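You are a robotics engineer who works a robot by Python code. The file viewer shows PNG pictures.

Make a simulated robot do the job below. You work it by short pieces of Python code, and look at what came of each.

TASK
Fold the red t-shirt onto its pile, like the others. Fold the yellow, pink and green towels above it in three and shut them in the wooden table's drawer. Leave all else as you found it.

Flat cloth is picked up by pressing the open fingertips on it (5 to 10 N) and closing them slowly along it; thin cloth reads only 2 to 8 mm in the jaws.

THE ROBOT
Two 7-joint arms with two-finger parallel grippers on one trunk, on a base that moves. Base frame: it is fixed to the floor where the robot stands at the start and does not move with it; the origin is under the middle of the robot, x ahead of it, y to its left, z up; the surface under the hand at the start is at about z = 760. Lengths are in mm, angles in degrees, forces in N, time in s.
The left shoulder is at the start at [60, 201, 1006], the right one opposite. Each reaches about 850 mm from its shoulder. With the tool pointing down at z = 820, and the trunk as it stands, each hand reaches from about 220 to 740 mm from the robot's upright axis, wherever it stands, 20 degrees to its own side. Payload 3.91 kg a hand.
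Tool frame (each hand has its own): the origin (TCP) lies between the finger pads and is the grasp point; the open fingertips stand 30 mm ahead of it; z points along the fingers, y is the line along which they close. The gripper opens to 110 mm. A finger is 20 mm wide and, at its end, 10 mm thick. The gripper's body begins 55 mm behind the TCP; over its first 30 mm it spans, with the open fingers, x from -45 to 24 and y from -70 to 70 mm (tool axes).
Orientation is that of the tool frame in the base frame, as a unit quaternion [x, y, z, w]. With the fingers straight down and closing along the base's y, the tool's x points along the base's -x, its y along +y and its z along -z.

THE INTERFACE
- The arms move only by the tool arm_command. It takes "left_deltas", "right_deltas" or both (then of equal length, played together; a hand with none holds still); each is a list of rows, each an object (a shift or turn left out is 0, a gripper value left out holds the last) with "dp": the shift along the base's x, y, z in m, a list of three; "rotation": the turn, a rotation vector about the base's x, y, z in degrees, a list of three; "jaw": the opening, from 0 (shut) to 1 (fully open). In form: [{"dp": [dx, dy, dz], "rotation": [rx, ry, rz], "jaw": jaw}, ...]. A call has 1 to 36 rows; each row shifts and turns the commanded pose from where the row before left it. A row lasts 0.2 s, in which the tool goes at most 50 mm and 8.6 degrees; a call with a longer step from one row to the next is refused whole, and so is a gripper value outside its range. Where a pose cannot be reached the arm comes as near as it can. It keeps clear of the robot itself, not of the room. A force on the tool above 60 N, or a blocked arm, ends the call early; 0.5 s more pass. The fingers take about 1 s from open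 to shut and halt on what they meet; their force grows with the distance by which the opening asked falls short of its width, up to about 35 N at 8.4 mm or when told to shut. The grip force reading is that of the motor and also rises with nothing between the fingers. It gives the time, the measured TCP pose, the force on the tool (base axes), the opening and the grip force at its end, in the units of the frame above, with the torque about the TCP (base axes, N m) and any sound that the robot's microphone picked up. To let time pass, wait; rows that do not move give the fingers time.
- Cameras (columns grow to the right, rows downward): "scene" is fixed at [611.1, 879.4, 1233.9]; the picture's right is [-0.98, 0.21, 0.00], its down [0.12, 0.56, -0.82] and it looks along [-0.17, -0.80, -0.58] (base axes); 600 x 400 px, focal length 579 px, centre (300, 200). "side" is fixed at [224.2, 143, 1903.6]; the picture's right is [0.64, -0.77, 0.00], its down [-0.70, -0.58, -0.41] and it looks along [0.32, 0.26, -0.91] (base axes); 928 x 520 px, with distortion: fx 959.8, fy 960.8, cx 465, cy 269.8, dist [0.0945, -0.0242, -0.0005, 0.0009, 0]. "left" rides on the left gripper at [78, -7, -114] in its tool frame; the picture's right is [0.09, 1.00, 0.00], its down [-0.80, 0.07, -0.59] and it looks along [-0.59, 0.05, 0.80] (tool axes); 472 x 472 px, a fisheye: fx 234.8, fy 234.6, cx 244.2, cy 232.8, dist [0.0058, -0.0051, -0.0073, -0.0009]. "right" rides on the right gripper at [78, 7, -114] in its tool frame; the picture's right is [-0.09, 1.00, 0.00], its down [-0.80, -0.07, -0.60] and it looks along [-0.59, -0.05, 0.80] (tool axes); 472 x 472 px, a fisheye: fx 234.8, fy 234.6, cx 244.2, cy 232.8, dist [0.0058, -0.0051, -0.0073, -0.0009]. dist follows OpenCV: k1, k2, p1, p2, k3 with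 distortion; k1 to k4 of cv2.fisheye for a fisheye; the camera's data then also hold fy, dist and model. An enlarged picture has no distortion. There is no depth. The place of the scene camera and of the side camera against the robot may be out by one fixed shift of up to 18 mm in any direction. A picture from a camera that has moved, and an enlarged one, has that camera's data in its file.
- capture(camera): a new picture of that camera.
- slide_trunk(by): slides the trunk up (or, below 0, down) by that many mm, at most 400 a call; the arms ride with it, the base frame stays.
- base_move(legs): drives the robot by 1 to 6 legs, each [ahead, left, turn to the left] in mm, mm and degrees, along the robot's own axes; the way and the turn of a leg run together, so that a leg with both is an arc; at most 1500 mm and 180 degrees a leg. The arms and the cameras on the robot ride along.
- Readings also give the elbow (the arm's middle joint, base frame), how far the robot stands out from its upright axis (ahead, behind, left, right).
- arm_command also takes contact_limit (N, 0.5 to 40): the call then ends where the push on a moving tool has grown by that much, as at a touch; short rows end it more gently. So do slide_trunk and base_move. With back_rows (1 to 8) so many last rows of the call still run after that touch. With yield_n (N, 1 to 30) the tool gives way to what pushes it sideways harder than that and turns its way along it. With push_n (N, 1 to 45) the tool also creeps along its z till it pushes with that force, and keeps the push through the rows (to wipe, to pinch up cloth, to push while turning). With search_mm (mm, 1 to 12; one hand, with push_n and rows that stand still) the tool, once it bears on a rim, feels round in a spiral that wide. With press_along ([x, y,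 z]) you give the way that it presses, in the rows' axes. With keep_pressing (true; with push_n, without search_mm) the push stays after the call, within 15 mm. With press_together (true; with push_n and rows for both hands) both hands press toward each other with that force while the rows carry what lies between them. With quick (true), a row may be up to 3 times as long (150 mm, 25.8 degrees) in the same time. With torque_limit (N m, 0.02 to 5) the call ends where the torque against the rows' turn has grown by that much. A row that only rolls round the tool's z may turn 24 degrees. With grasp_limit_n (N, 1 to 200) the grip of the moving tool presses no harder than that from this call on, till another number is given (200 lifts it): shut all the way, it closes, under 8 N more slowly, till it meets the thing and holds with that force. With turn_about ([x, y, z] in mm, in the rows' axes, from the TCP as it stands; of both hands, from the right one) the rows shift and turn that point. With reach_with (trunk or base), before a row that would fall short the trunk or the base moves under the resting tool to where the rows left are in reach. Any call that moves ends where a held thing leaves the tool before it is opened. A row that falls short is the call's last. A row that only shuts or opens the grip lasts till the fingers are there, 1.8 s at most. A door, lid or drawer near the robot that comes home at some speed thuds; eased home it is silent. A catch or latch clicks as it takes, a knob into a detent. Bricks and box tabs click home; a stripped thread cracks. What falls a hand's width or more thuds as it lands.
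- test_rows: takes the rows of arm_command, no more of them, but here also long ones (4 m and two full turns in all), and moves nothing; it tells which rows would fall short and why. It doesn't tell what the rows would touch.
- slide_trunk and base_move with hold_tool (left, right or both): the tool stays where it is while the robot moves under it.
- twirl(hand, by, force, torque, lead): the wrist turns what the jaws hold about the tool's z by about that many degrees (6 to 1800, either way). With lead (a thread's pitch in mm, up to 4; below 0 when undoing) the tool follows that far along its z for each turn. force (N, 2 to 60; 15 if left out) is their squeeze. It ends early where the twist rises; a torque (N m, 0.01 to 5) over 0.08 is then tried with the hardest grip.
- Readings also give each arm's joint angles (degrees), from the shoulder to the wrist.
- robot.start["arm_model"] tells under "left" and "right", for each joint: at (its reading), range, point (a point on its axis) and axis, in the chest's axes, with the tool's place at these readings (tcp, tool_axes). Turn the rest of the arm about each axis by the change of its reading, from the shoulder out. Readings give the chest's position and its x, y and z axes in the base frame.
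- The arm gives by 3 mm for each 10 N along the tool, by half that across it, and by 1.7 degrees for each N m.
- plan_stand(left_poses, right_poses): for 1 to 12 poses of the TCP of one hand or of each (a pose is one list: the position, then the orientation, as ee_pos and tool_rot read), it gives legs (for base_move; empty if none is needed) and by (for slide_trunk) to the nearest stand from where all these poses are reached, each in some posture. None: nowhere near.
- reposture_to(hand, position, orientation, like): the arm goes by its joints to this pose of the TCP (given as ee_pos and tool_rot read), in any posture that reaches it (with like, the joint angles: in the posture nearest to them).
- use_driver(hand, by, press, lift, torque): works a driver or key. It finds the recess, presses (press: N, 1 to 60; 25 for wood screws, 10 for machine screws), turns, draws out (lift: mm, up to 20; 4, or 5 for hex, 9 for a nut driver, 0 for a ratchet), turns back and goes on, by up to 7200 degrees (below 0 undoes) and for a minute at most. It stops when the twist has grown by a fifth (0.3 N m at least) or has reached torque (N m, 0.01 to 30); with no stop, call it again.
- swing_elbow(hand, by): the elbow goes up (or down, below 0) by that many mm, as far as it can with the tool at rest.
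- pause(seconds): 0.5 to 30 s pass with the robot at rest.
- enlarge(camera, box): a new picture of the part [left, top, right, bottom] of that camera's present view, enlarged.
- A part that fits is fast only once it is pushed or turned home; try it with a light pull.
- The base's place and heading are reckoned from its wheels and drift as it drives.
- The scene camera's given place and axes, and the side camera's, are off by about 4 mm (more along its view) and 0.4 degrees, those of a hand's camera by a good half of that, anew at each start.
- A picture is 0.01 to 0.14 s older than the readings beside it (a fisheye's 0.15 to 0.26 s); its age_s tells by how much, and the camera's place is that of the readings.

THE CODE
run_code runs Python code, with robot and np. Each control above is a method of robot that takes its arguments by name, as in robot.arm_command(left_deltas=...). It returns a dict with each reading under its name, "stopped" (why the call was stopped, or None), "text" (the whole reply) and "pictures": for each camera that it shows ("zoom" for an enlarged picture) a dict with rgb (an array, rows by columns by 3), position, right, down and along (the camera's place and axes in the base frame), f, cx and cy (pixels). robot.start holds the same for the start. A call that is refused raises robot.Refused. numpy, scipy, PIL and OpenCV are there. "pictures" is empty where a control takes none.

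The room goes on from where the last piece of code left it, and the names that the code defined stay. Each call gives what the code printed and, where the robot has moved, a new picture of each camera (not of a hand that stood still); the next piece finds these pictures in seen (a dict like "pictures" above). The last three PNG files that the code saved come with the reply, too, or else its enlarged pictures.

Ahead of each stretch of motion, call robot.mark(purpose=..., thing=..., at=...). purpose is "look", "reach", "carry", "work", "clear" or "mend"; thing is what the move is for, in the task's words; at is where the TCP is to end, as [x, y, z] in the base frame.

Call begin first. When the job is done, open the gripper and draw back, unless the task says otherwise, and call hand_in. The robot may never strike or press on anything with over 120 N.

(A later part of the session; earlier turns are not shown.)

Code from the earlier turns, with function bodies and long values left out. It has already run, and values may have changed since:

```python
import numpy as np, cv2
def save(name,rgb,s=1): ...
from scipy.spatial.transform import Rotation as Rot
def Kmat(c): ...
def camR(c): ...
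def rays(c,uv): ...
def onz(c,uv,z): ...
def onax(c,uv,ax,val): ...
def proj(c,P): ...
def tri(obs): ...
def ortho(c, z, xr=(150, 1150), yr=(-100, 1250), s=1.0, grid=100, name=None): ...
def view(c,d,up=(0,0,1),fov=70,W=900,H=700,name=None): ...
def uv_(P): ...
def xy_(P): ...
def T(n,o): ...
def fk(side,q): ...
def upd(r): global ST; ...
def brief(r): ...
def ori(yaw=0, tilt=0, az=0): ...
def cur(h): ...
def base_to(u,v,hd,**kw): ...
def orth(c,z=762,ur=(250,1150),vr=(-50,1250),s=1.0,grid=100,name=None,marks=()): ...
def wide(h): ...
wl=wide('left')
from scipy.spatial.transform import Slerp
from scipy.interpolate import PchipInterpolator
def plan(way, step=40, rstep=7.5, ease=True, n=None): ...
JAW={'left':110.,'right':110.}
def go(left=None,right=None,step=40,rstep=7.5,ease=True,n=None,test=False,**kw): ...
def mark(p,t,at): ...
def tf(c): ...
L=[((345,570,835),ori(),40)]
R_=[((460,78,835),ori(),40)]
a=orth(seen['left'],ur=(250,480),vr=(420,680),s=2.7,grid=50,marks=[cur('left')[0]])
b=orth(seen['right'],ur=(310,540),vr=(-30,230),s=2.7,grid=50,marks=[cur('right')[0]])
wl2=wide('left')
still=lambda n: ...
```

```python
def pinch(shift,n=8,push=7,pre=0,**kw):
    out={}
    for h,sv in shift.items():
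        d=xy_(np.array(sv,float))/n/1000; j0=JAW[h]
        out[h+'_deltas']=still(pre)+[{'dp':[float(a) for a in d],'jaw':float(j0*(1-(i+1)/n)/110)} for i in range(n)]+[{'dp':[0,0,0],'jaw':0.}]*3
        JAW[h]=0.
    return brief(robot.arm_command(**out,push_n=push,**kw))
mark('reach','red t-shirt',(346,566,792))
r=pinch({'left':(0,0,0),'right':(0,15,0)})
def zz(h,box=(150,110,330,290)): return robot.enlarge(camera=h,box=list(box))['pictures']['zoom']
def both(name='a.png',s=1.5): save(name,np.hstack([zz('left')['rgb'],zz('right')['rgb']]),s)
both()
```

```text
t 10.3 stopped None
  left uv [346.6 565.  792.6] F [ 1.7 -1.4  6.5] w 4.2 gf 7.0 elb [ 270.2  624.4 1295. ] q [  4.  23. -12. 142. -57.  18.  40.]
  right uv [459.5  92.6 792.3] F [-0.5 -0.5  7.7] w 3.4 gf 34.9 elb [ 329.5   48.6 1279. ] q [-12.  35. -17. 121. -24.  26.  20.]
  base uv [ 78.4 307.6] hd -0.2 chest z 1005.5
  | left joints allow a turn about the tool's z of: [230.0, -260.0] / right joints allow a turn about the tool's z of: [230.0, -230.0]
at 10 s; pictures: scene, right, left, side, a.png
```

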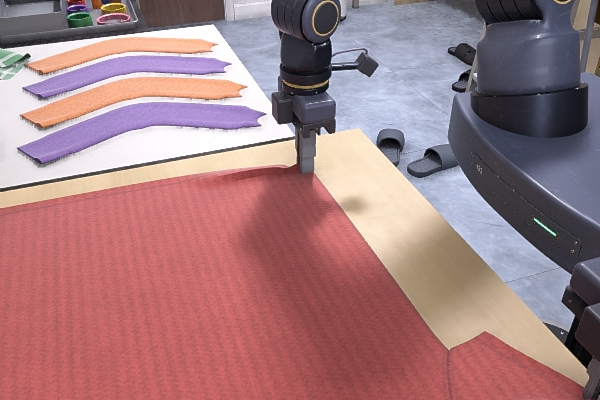

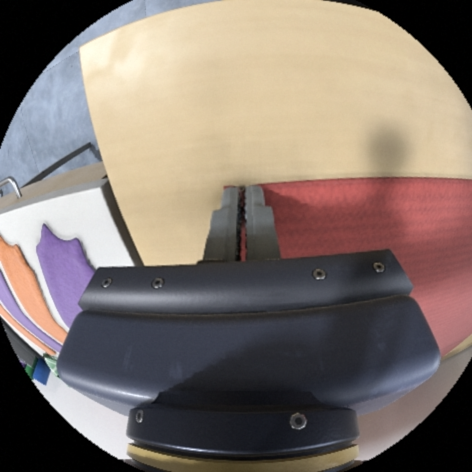

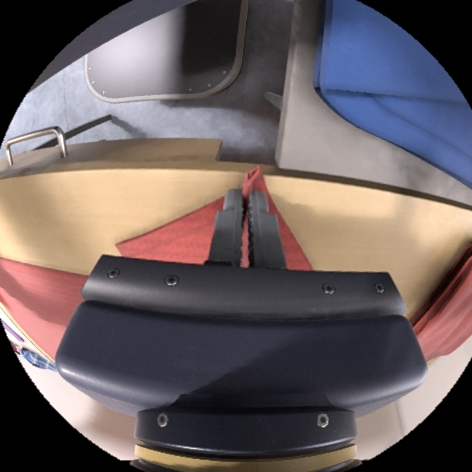

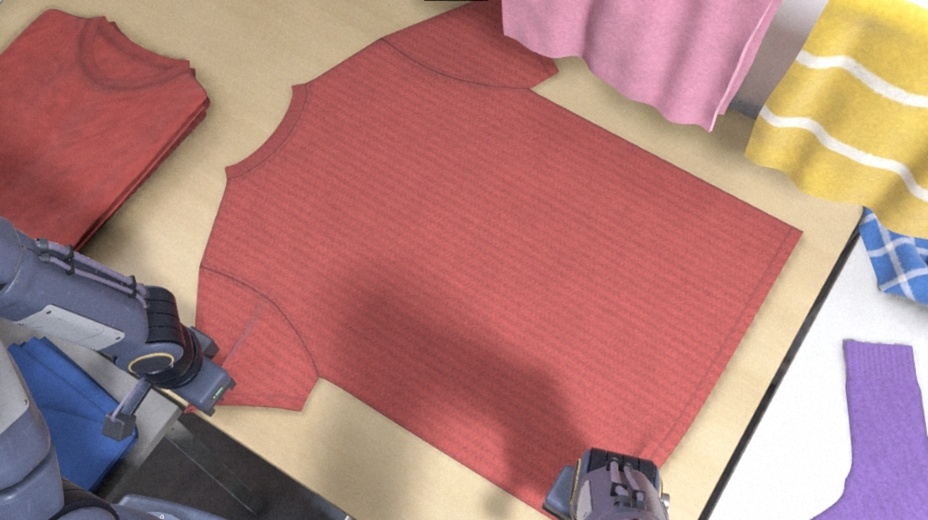

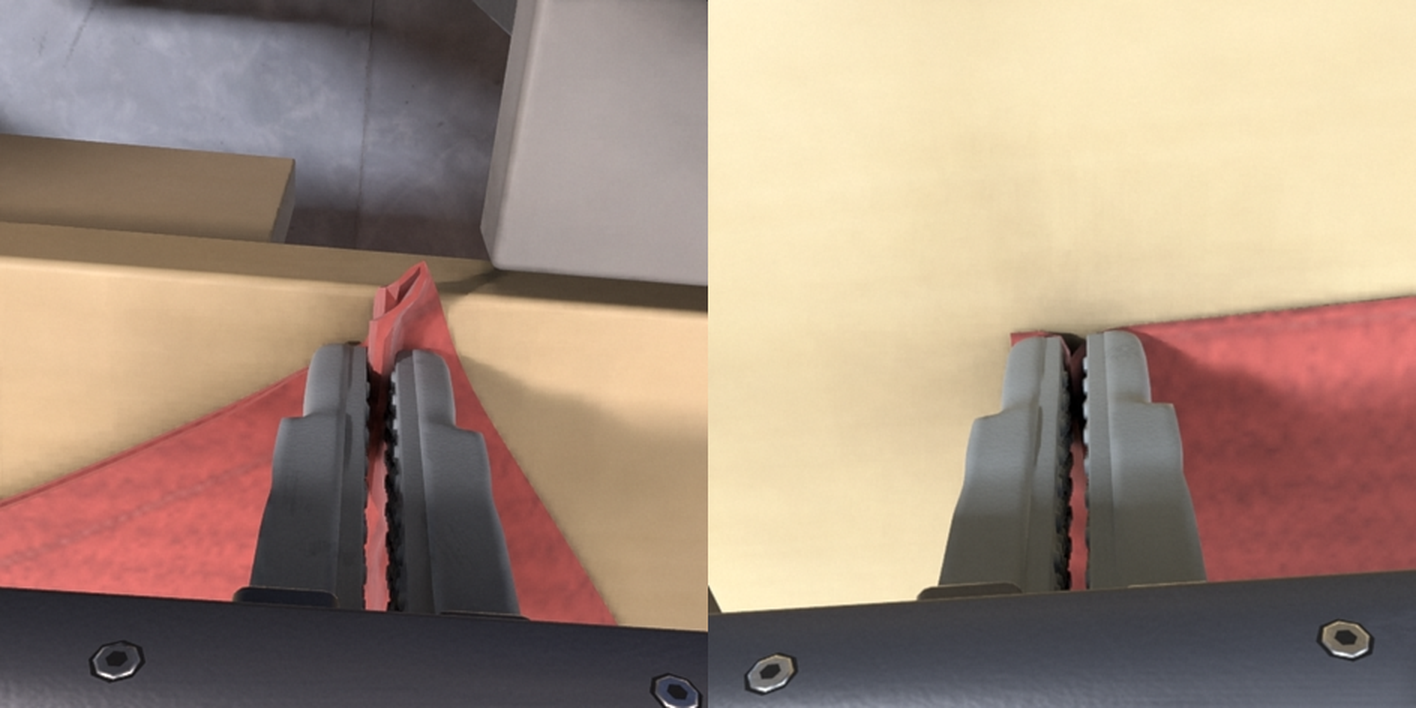

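```python
ZT=792.4
def arc(p0,uf,fr,hs,tilts,vs=None,yaw=0,az=0):
    R=uf-p0[0]
    return [((p0[0]+R*f,(vs[i] if vs is not None else p0[1]),ZT+abs(R)*h),ori(yaw,t,az),None) for i,(f,h,t) in enumerate(zip(fr,hs,tilts))]
fr=[0.12,0.5,1.0,1.45,1.8]; hs=[0.25,0.66,0.88,0.70,0.36]
L=arc(cur('left')[0],556,fr,hs,[0,0,0,3,8]); R_=arc(cur('right')[0],561,fr,hs,[0,0,-8,-17,-25])
go(L,R_,step=28,test=True)
mark('work','red t-shirt',L[-1][0])
r=go(L,R_,step=28)
both()
```

```text
19 rows: every row is in reach
t 18.6 stopped None
  left uv [722.2 566.3 867. ] F [ 0.4 -0.3  0. ] w 4.0 gf 6.6 elb [ 406.4  601.4 1192. ] q [  5.  52.   4.  61. -26.  60.   7.]
  right uv [641.6  93.4 826.7] F [-0.2  0.   0.3] w 3.2 gf 35.2 elb [ 444.    69.7 1146. ] q [ -3.  65.  -9.  50. -11.  90.   4.]
  base uv [ 78.4 307.6] hd -0.2 chest z 1005.5
  | left joints allow a turn about the tool's z of: [190.0, -200.0] / right joints allow a turn about the tool's z of: [190.0, -190.0]
at 19 s; pictures: scene, right, left, side, a.png
```

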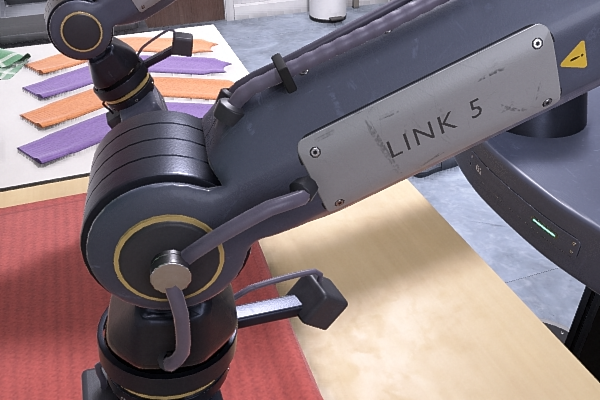

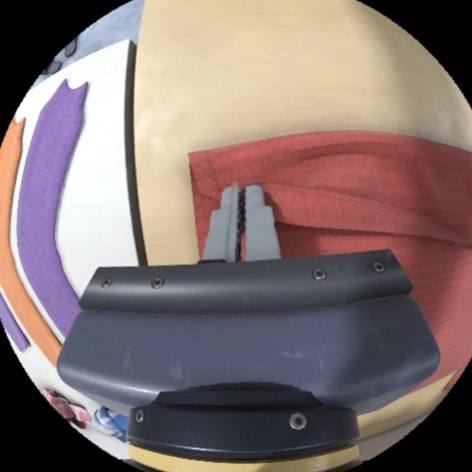

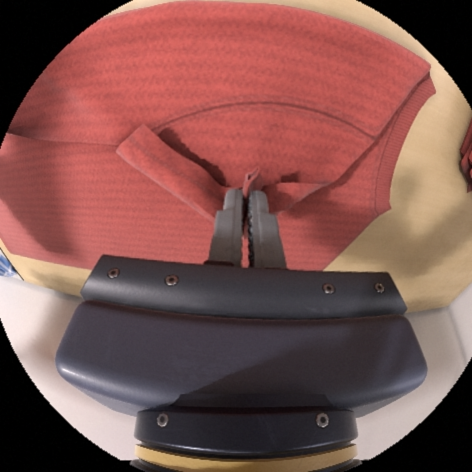

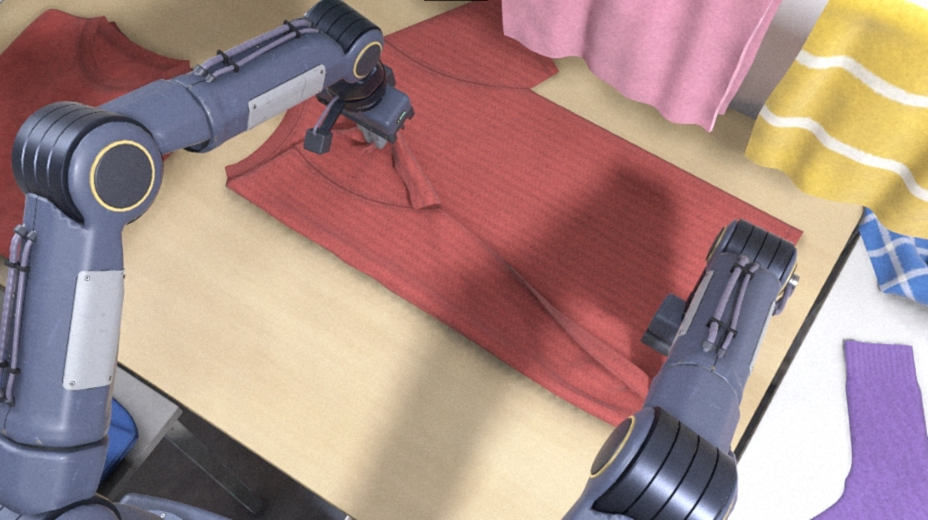

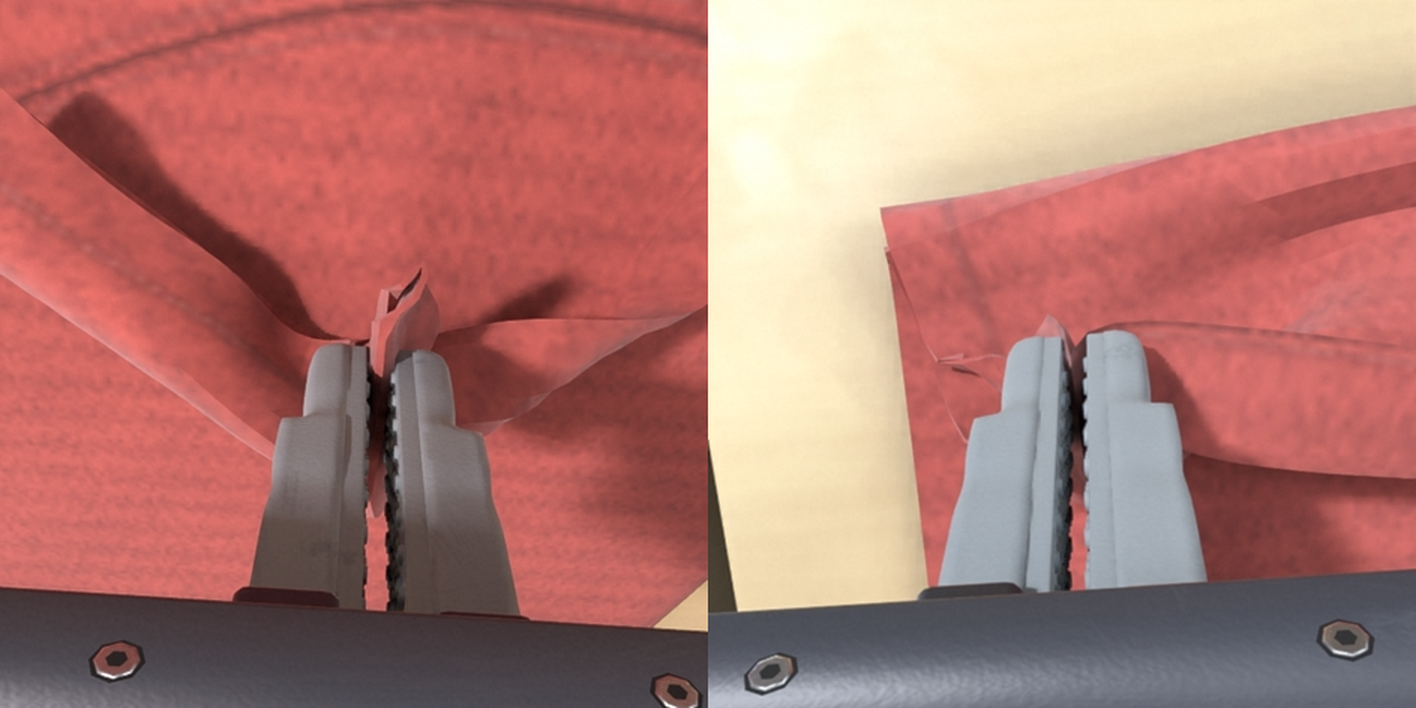

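```python
OFF={'side':np.array([-7.5,-4,0.]),'scene':np.array([-3,1,0.])}
def fixed(n,c=None):
    c=dict(c or seen[n]); c['position']=np.array(c['position'])+xy_(OFF[n]); return c
orth(fixed('side'),z=765,ur=(400,1050),vr=(-20,900),s=1.5,grid=50,name='a.png',marks=[cur('left')[0],cur('right')[0]])
a=orth(seen['left'],z=767,ur=(500,850),vr=(300,800),s=1.6,grid=50,marks=[cur('left')[0]])
b=orth(seen['right'],z=767,ur=(500,850),vr=(0,400),s=1.6,grid=50,marks=[cur('right')[0]])
save('b.png',np.hstack([a,b]))
```

```text
at 19 s; pictures: a.png, b.png
```

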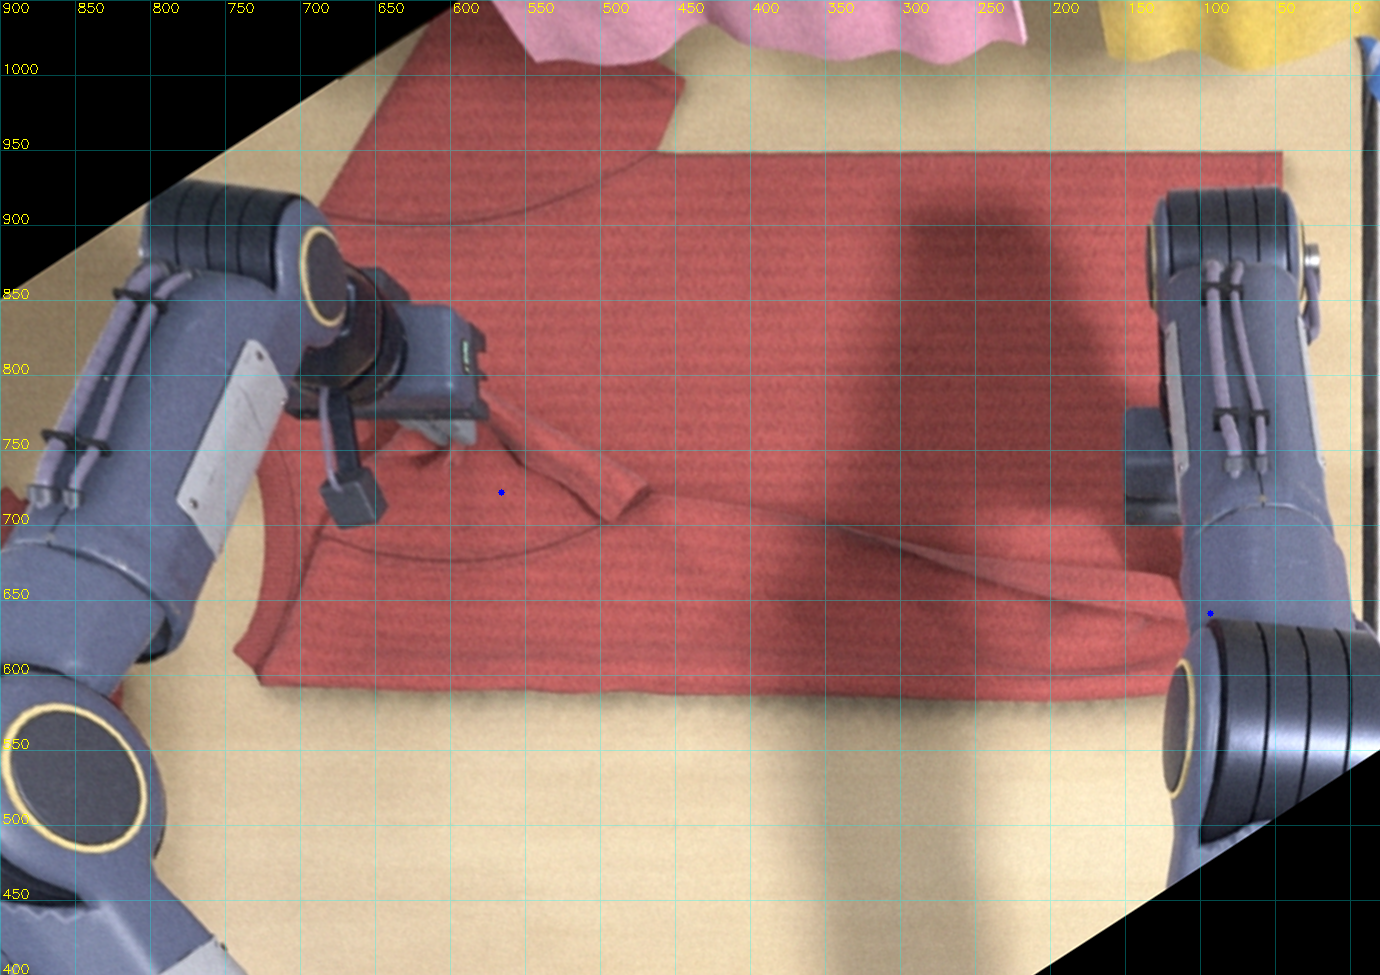

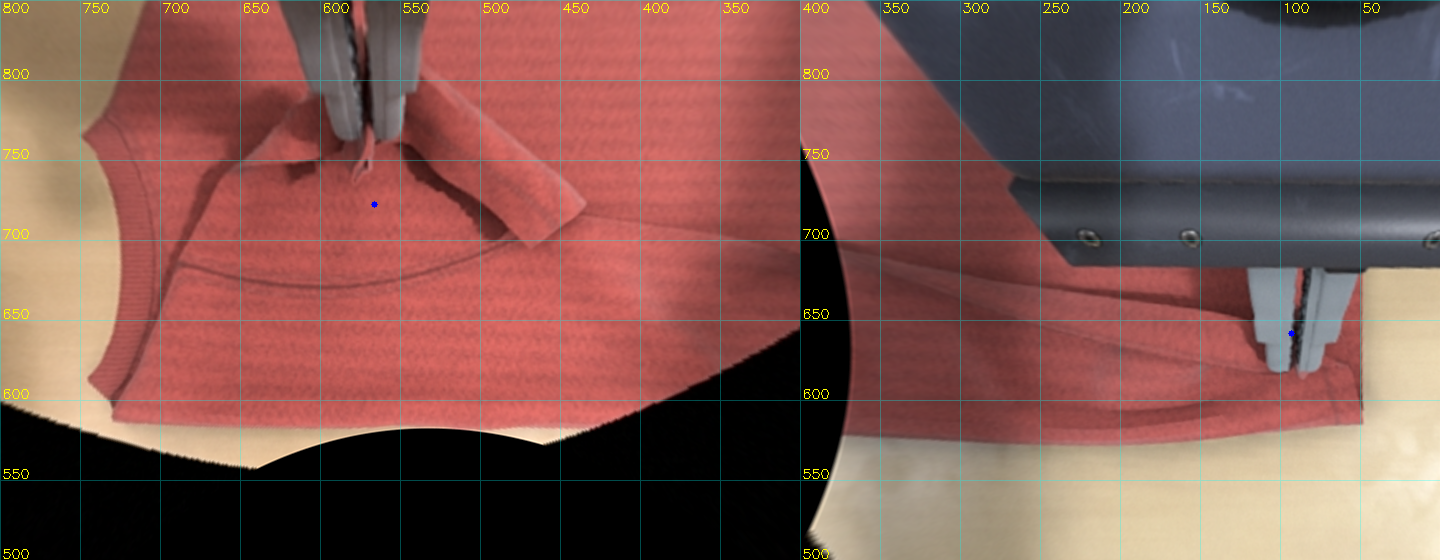

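```python
ZS=762.4
def tip(u,v,h,tilt=0,yaw=0,az=0,jaw=None):
    R=ori(yaw,tilt,az); d=uv_(R.apply([0,0,1.]))
    return (np.array([u,v,ZS+h])-30*d,R,jaw)
L=[tip(650,566,145,5),tip(590,566,188,0),tip(545,566,176,0),tip(520,566,155,0)]
R_=[tip(600,93,64,-22),tip(570,93,78,-18),tip(545,93,62,-15),tip(528,93,48,-15)]
mark('mend','red t-shirt',L[-1][0])
r=go(L,R_,step=25)
orth(fixed('side'),z=765,ur=(400,1050),vr=(-20,900),s=1.3,grid=50,name='a.png',marks=[cur('left')[0],cur('right')[0]])
```

```text
t 21.6 stopped None
  left uv [520.  565.9 947.2] F [ 0.4 -0.1 -0.1] w 4.0 gf 6.6 elb [ 250.3  625.9 1303. ] q [  5.  19.   5. 102. -25.  61.  12.]
  right uv [536.4  92.7 838.8] F [-0.2  0.  -0.1] w 3.2 gf 35.1 elb [ 364.6   47.3 1250. ] q [ -8.  42. -11.  92. -14.  62.  10.]
  base uv [ 78.4 307.6] hd -0.2 chest z 1005.9
  | left joints allow a turn about the tool's z of: [220.0, -170.0] / right joints allow a turn about the tool's z of: [220.0, -210.0]
at 22 s; pictures: scene, right, left, side, a.png
```

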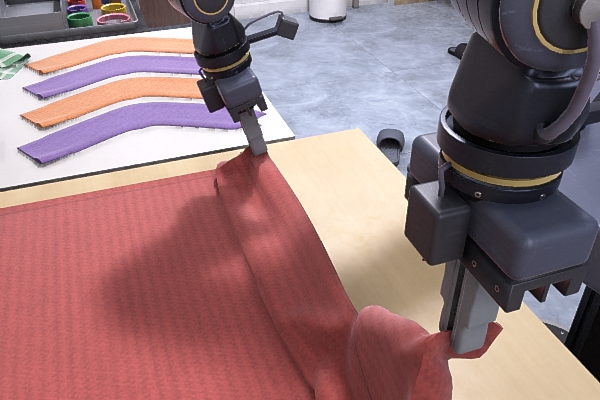

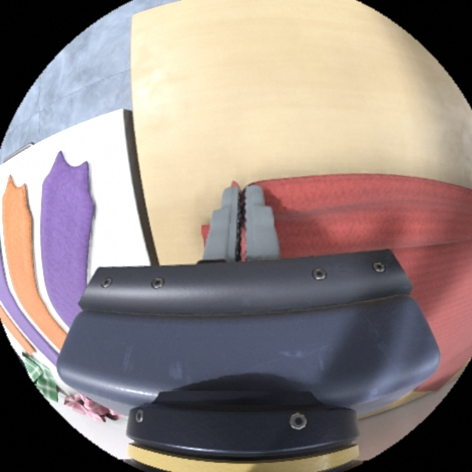

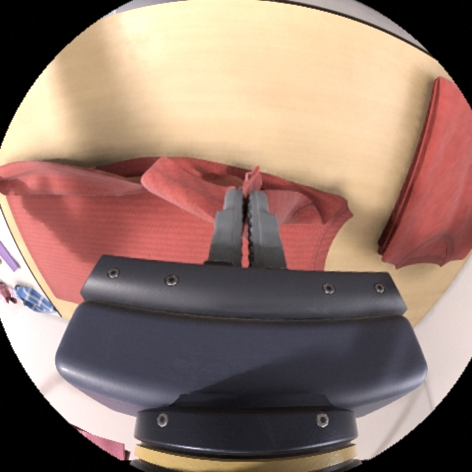

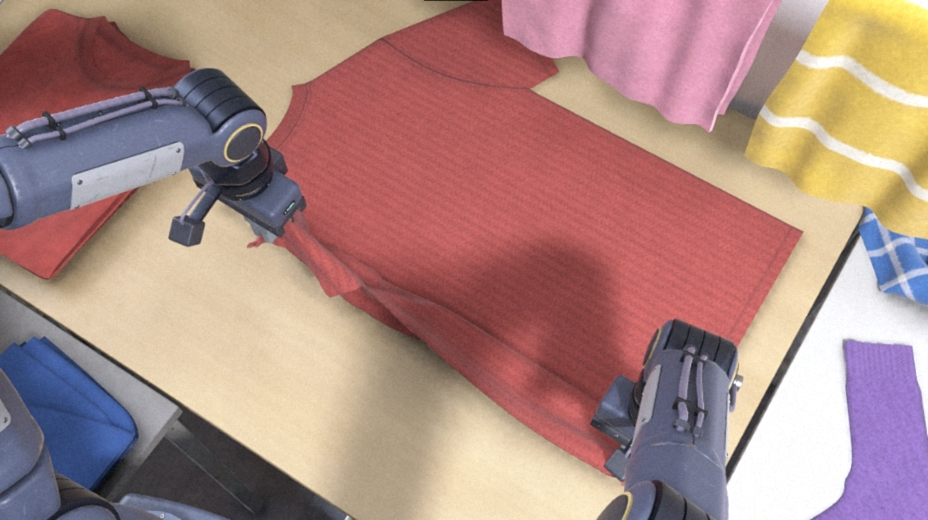

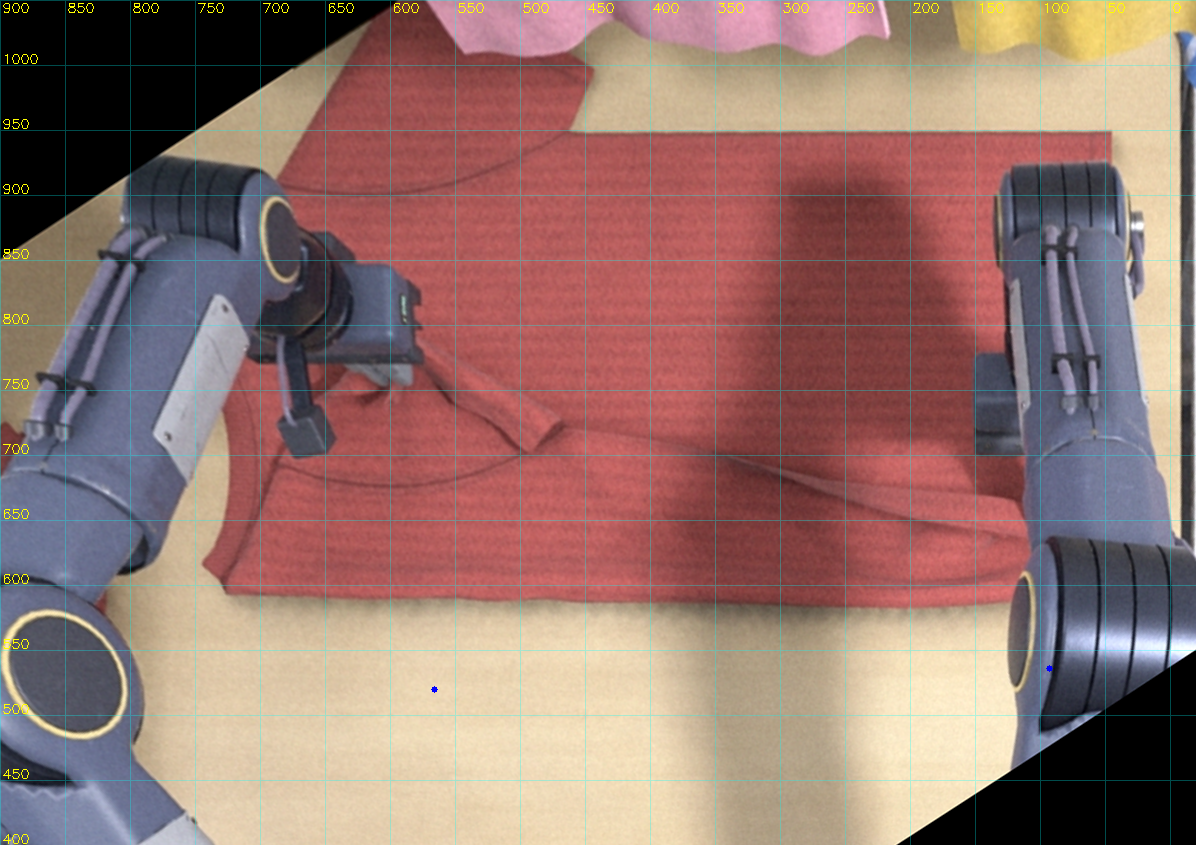

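```python
def cap(n): return robot.capture(camera=n)['pictures'][n]
def zoom(n,box): return robot.enlarge(camera=n,box=list(box))['pictures']['zoom']
za=zoom('scene',(170,120,380,260)); zb=zoom('scene',(200,200,500,400))
save('a.png',np.vstack([za['rgb'],zb['rgb']]),1.5)
a=orth(cap('left'),z=767,ur=(450,800),vr=(150,850),s=1.6,grid=50,marks=[cur('left')[0]],name='b.png')
orth(fixed('side',cap('side')),z=765,ur=(400,1050),vr=(-20,900),s=1.3,grid=50,name='c.png',marks=[cur('left')[0],cur('right')[0]])
```

```text
at 22 s; pictures: a.png, b.png, c.png
```

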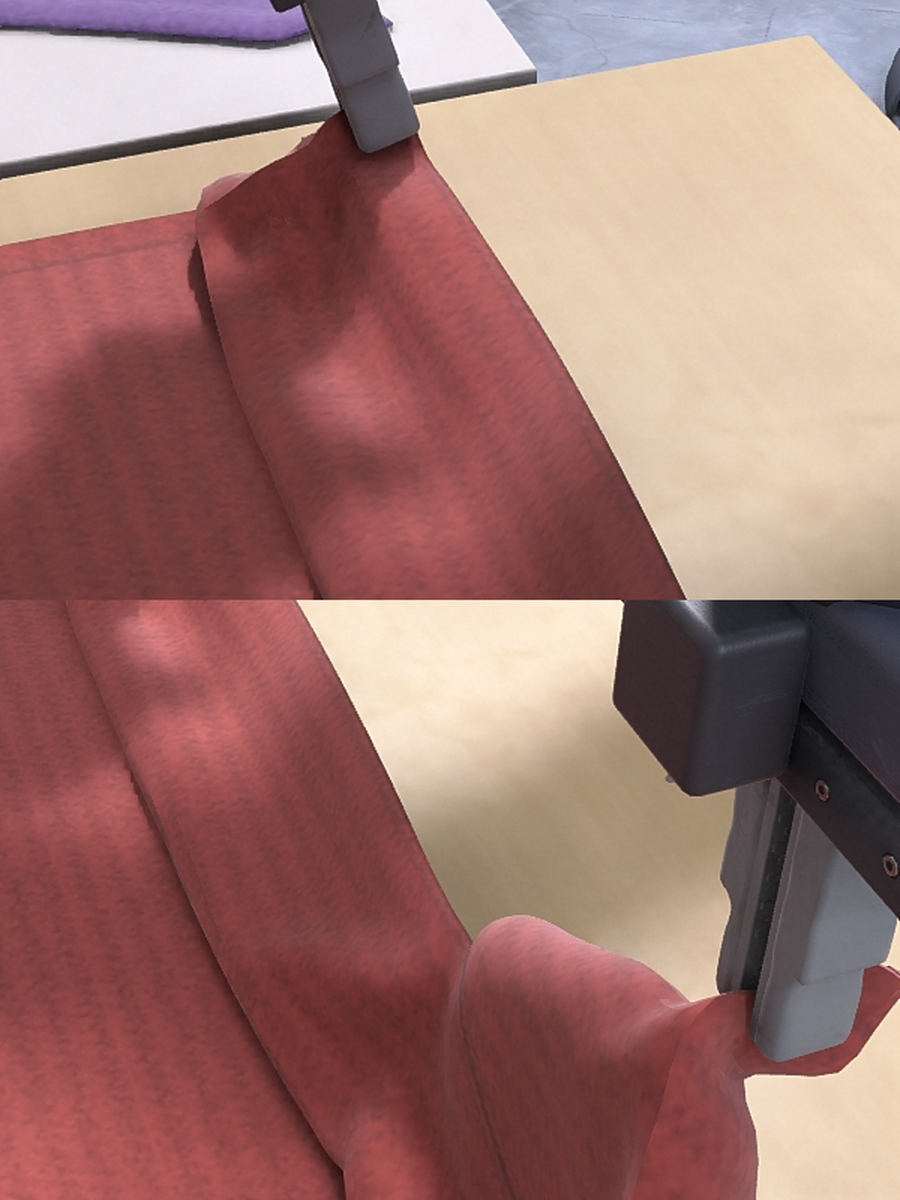

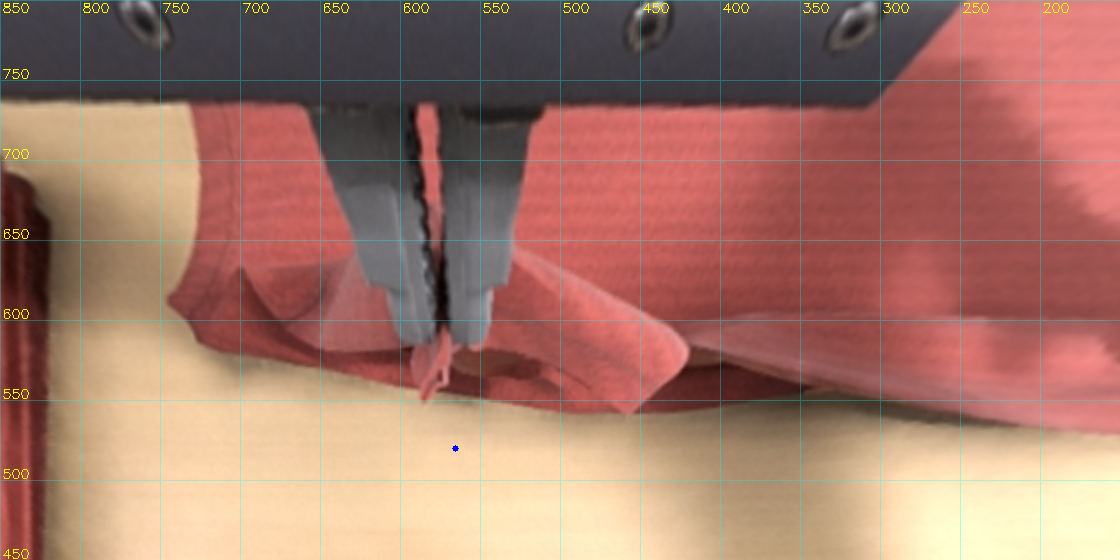

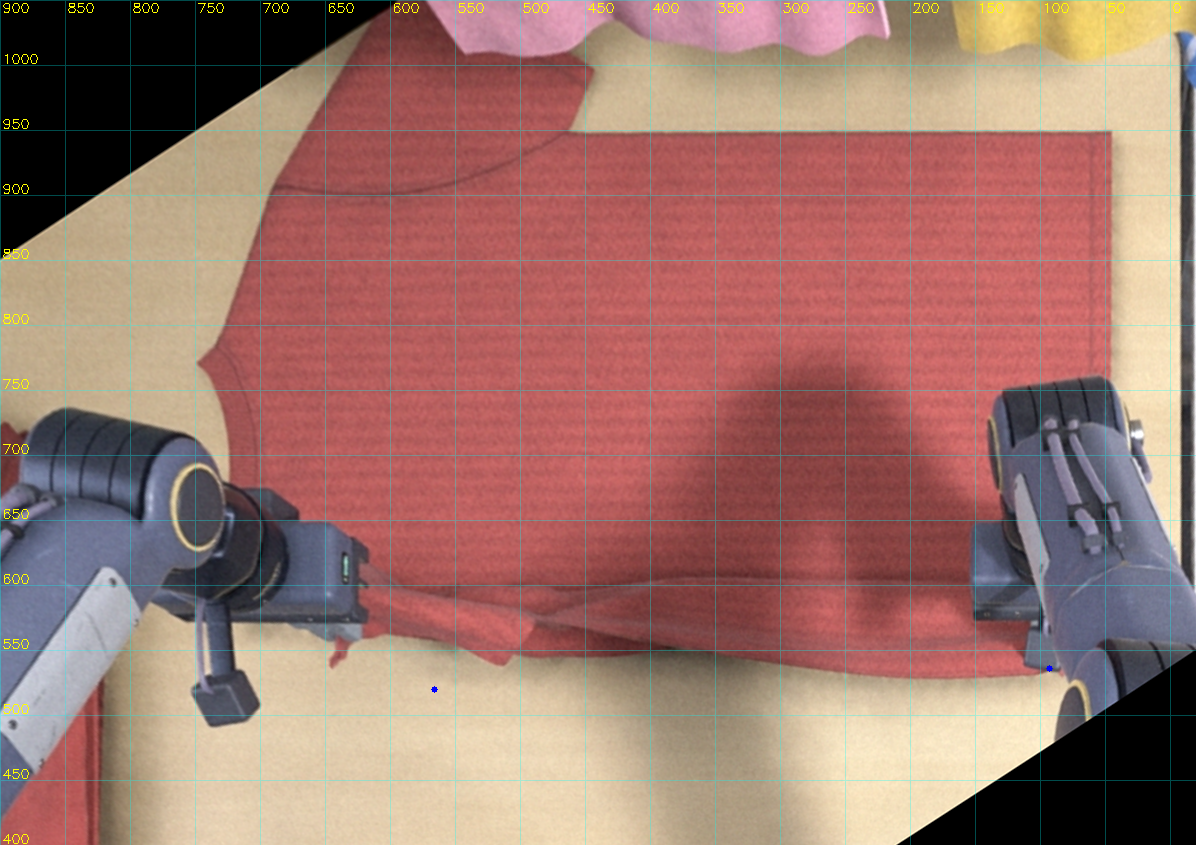

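```python
L=[tip(480,566,125,0),tip(450,566,98,0)]
R_=[tip(503,93,45,-8),tip(482,93,32,0)]
mark('mend','red t-shirt',L[-1][0])
r=go(L,R_,step=22)
def sideo(name='a.png',z=765,ur=(350,1050),vr=(-20,900),s=1.3): return orth(fixed('side',cap('side')),z=z,ur=ur,vr=vr,s=s,grid=50,name=name,marks=[cur('left')[0],cur('right')[0]])
sideo()
```

```text
t 23.9 stopped None
  left uv [450.3 566.2 890.3] F [0.2 0.1 0.3] w 4.0 gf 6.2 elb [ 229.4  628.5 1309. ] q [  6.  15.   2. 120. -29.  47.  16.]
  right uv [482.   93.6 824.6] F [ 0.   0.2 -0.1] w 3.2 gf 34.8 elb [ 312.4   40.7 1289. ] q [-12.  32. -15. 117. -22.  34.  17.]
  base uv [ 78.4 307.6] hd -0.2 chest z 1005.9
  | left joints allow a turn about the tool's z of: [200.0, -240.0] / right joints allow a turn about the tool's z of: [230.0, -220.0]
at 24 s; pictures: scene, right, left, side, a.png
```

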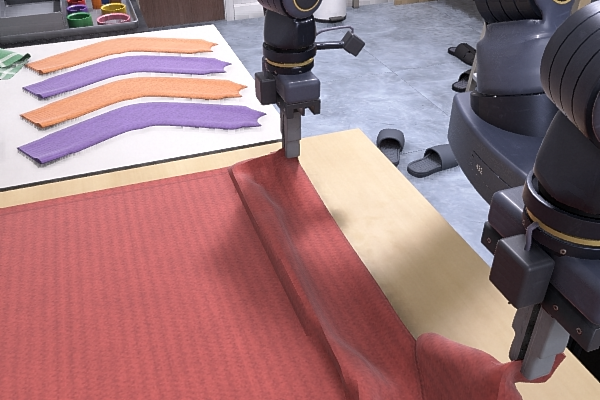

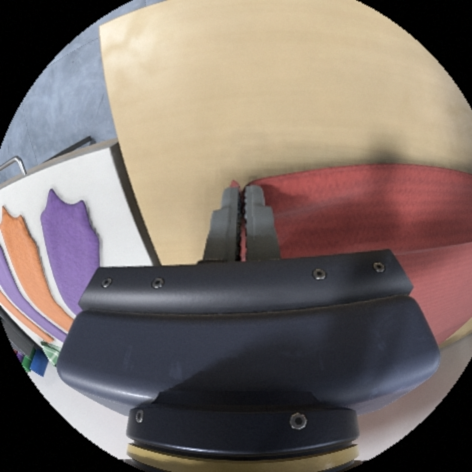

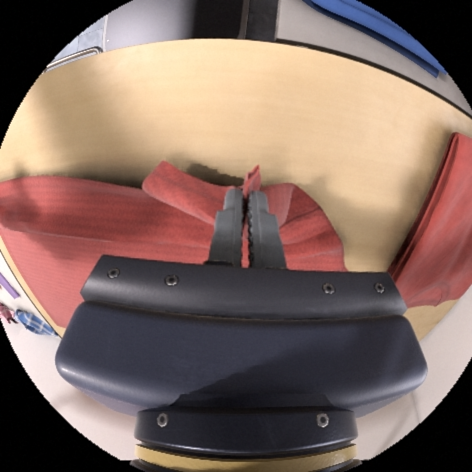

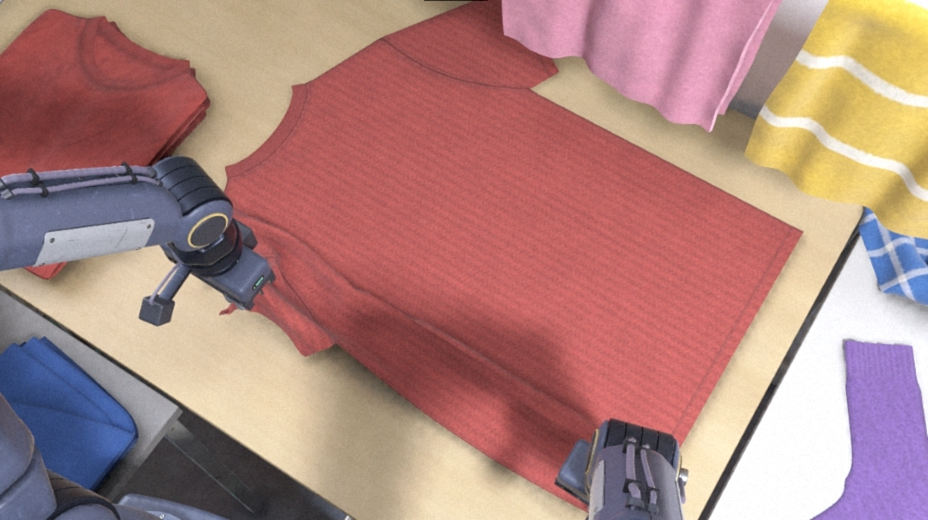

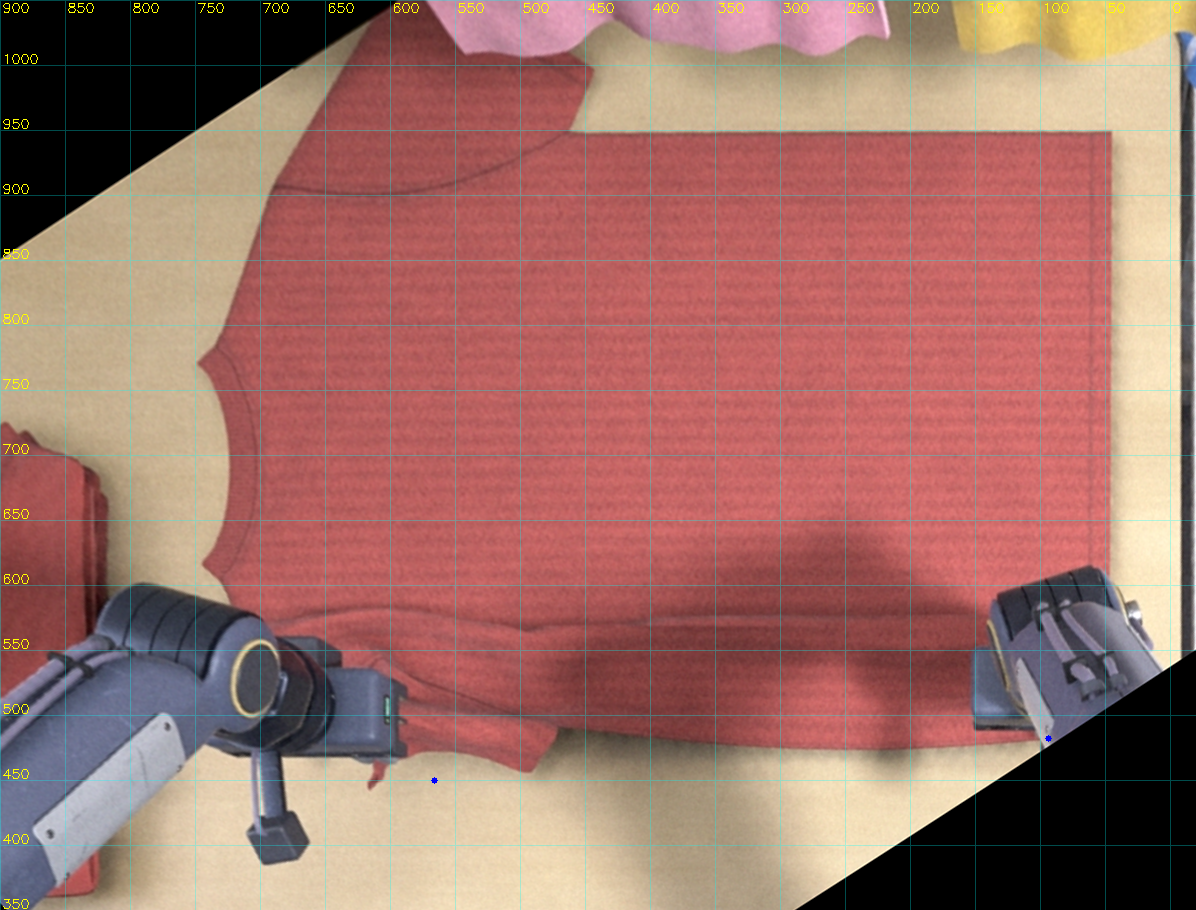

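```python
L=[tip(400,566,62,0),tip(356,566,32,0)]
R_=[tip(468,93,20,0),tip(457,93,12,0)]
mark('mend','red t-shirt',L[-1][0])
r=go(L,R_,step=22)
sideo(ur=(300,1050),s=1.2)
za=zoom('scene',(170,120,470,320));save('b.png',za['rgb'],1.7)
```

```text
t 26.0 stopped None
  left uv [355.8 565.3 825.2] F [ 0.4 -0.3  0.1] w 4.0 gf 6.0 elb [ 227.6  629.7 1309. ] q [  7.  15.  -6. 140. -43.  27.  27.]
  right uv [456.7  92.3 804.4] F [0.2 0.  0.1] w 3.2 gf 34.8 elb [ 318.   45. 1286.] q [-13.  33. -17. 122. -24.  28.  20.]
  base uv [ 78.4 307.6] hd -0.2 chest z 1005.9
  | left joints allow a turn about the tool's z of: [220.0, -250.0] / right joints allow a turn about the tool's z of: [230.0, -230.0]
at 26 s; pictures: scene, right, left, side, a.png, b.png
```

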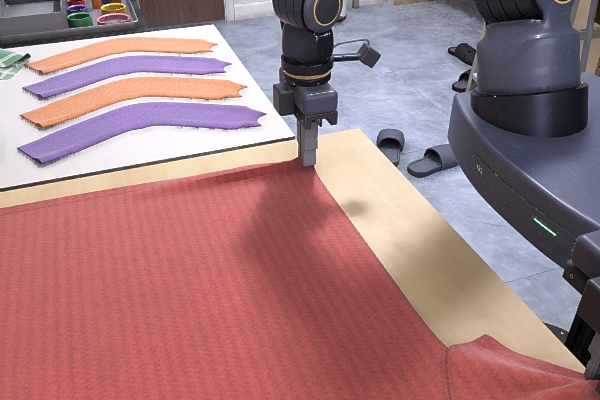

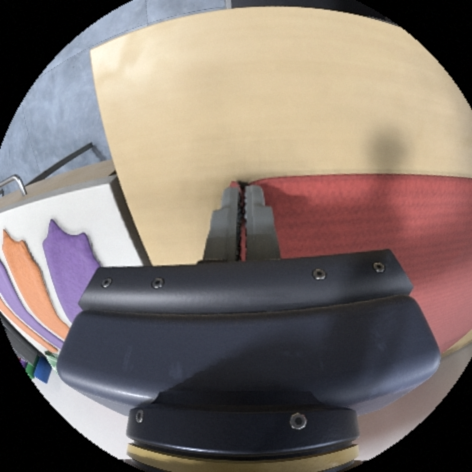

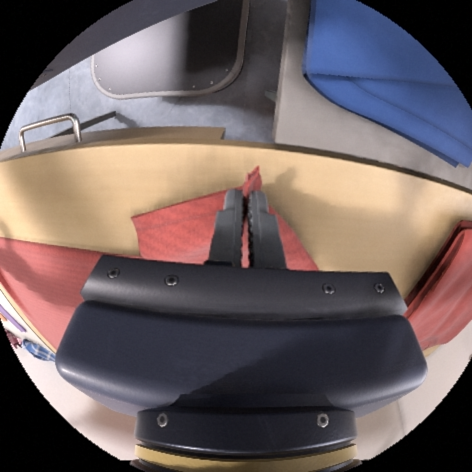

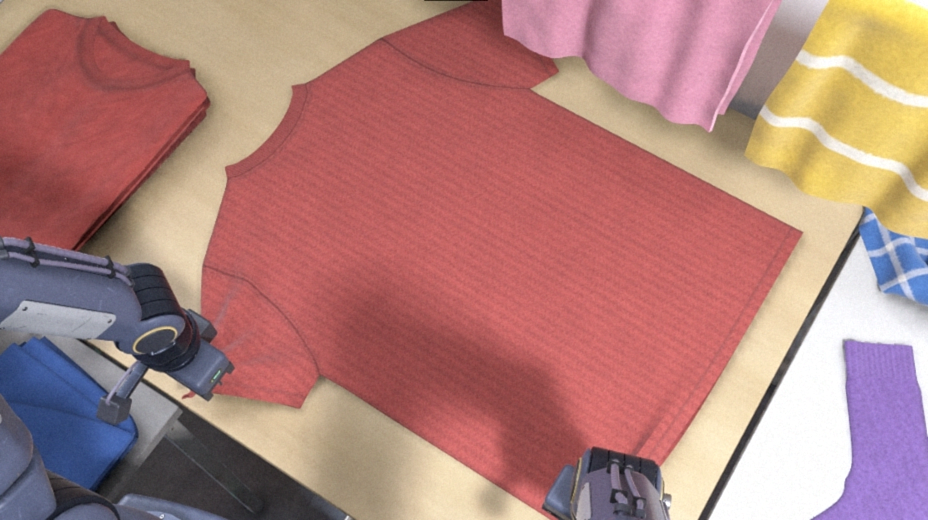

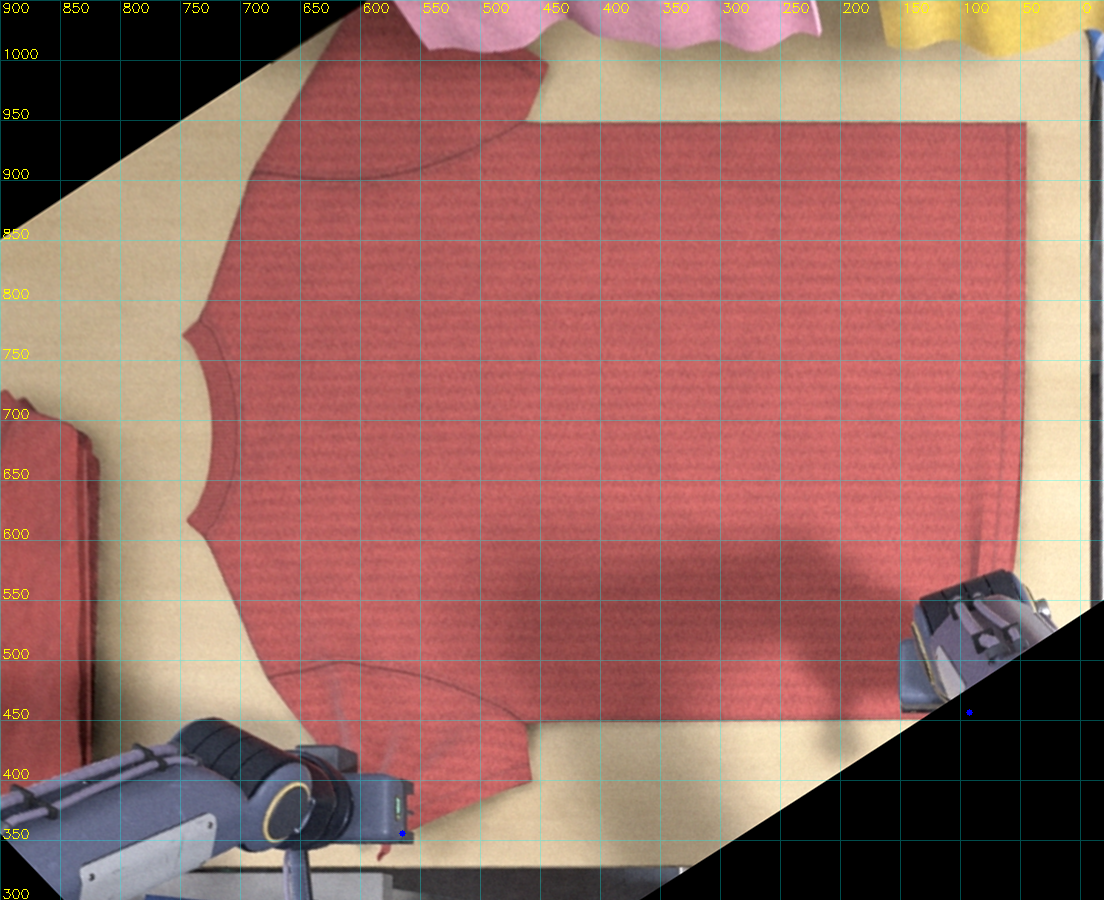

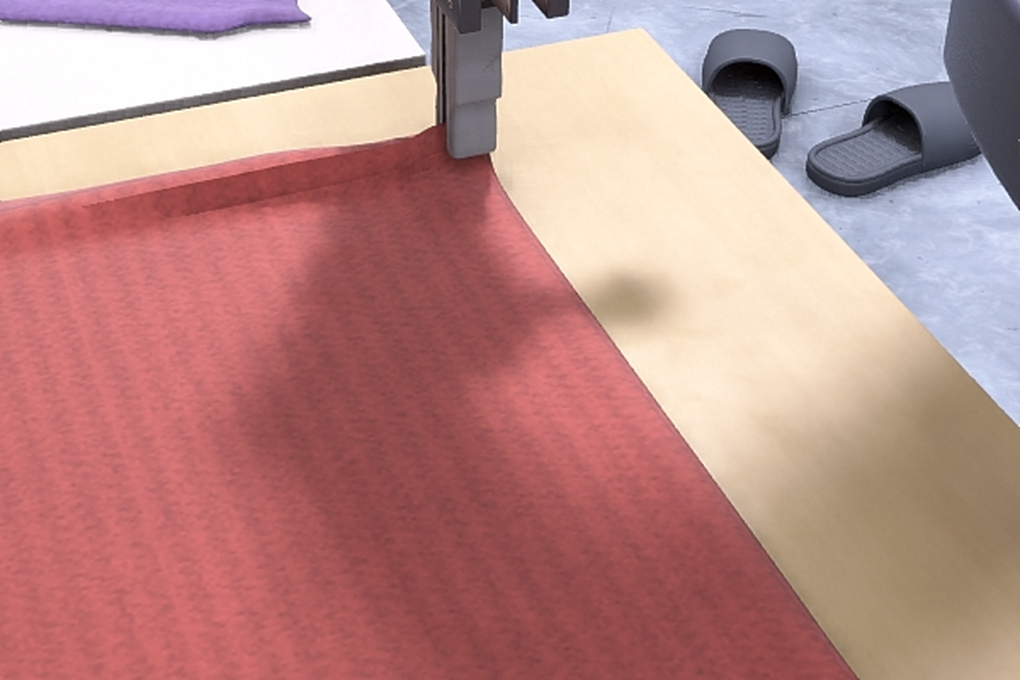

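```python
L=[tip(450,566,105,0),tip(545,566,165,-3),tip(625,566,92,-9),tip(692,566,26,-14)]
R_=[tip(500,93,42,-5),tip(545,93,58,-15),tip(572,93,36,-27),tip(590,93,19,-35)]
go(L,R_,step=26,test=True)
mark('work','red t-shirt',L[-1][0])
r=go(L,R_,step=26)
sideo()
def hands(name='b.png',z=767,l=((500,850),(300,800)),r=((500,850),(0,400)),s=1.6):
    a=orth(cap('left'),z=z,ur=l[0],vr=l[1],s=s,grid=50,marks=[cur('left')[0]])
    b=orth(cap('right'),z=z,ur=r[0],vr=r[1],s=s,grid=50,marks=[cur('right')[0]])
    H=max(len(a),len(b)); pad=lambda x:np.pad(x,((0,H-len(x)),(0,4),(0,0)))
    save(name,np.hstack([pad(a),pad(b)]))
hands(l=((480,830),(300,800)),r=((450,800),(0,400)))
```

```text
18 rows: every row is in reach
t 30.0 stopped None
  left uv [699.7 566.7 817.3] F [-0.6  0.5 -0.2] w 4.0 gf 6.2 elb [ 451.4  581.7 1116. ] q [  6.  68.   3.  41. -24.  86.   3.]
  right uv [607.5  93.2 805.9] F [-0.1  0.1  1. ] w 3.2 gf 34.9 elb [ 451.2   70.8 1129. ] q [ -2.  68.  -9.  52. -10.  96.   4.]
  base uv [ 78.4 307.6] hd -0.2 chest z 1006.0
  | left joints allow a turn about the tool's z of: [180.0, -180.0] / right joints allow a turn about the tool's z of: [190.0, -190.0]
at 31 s; pictures: scene, right, left, side, a.png, b.png
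```

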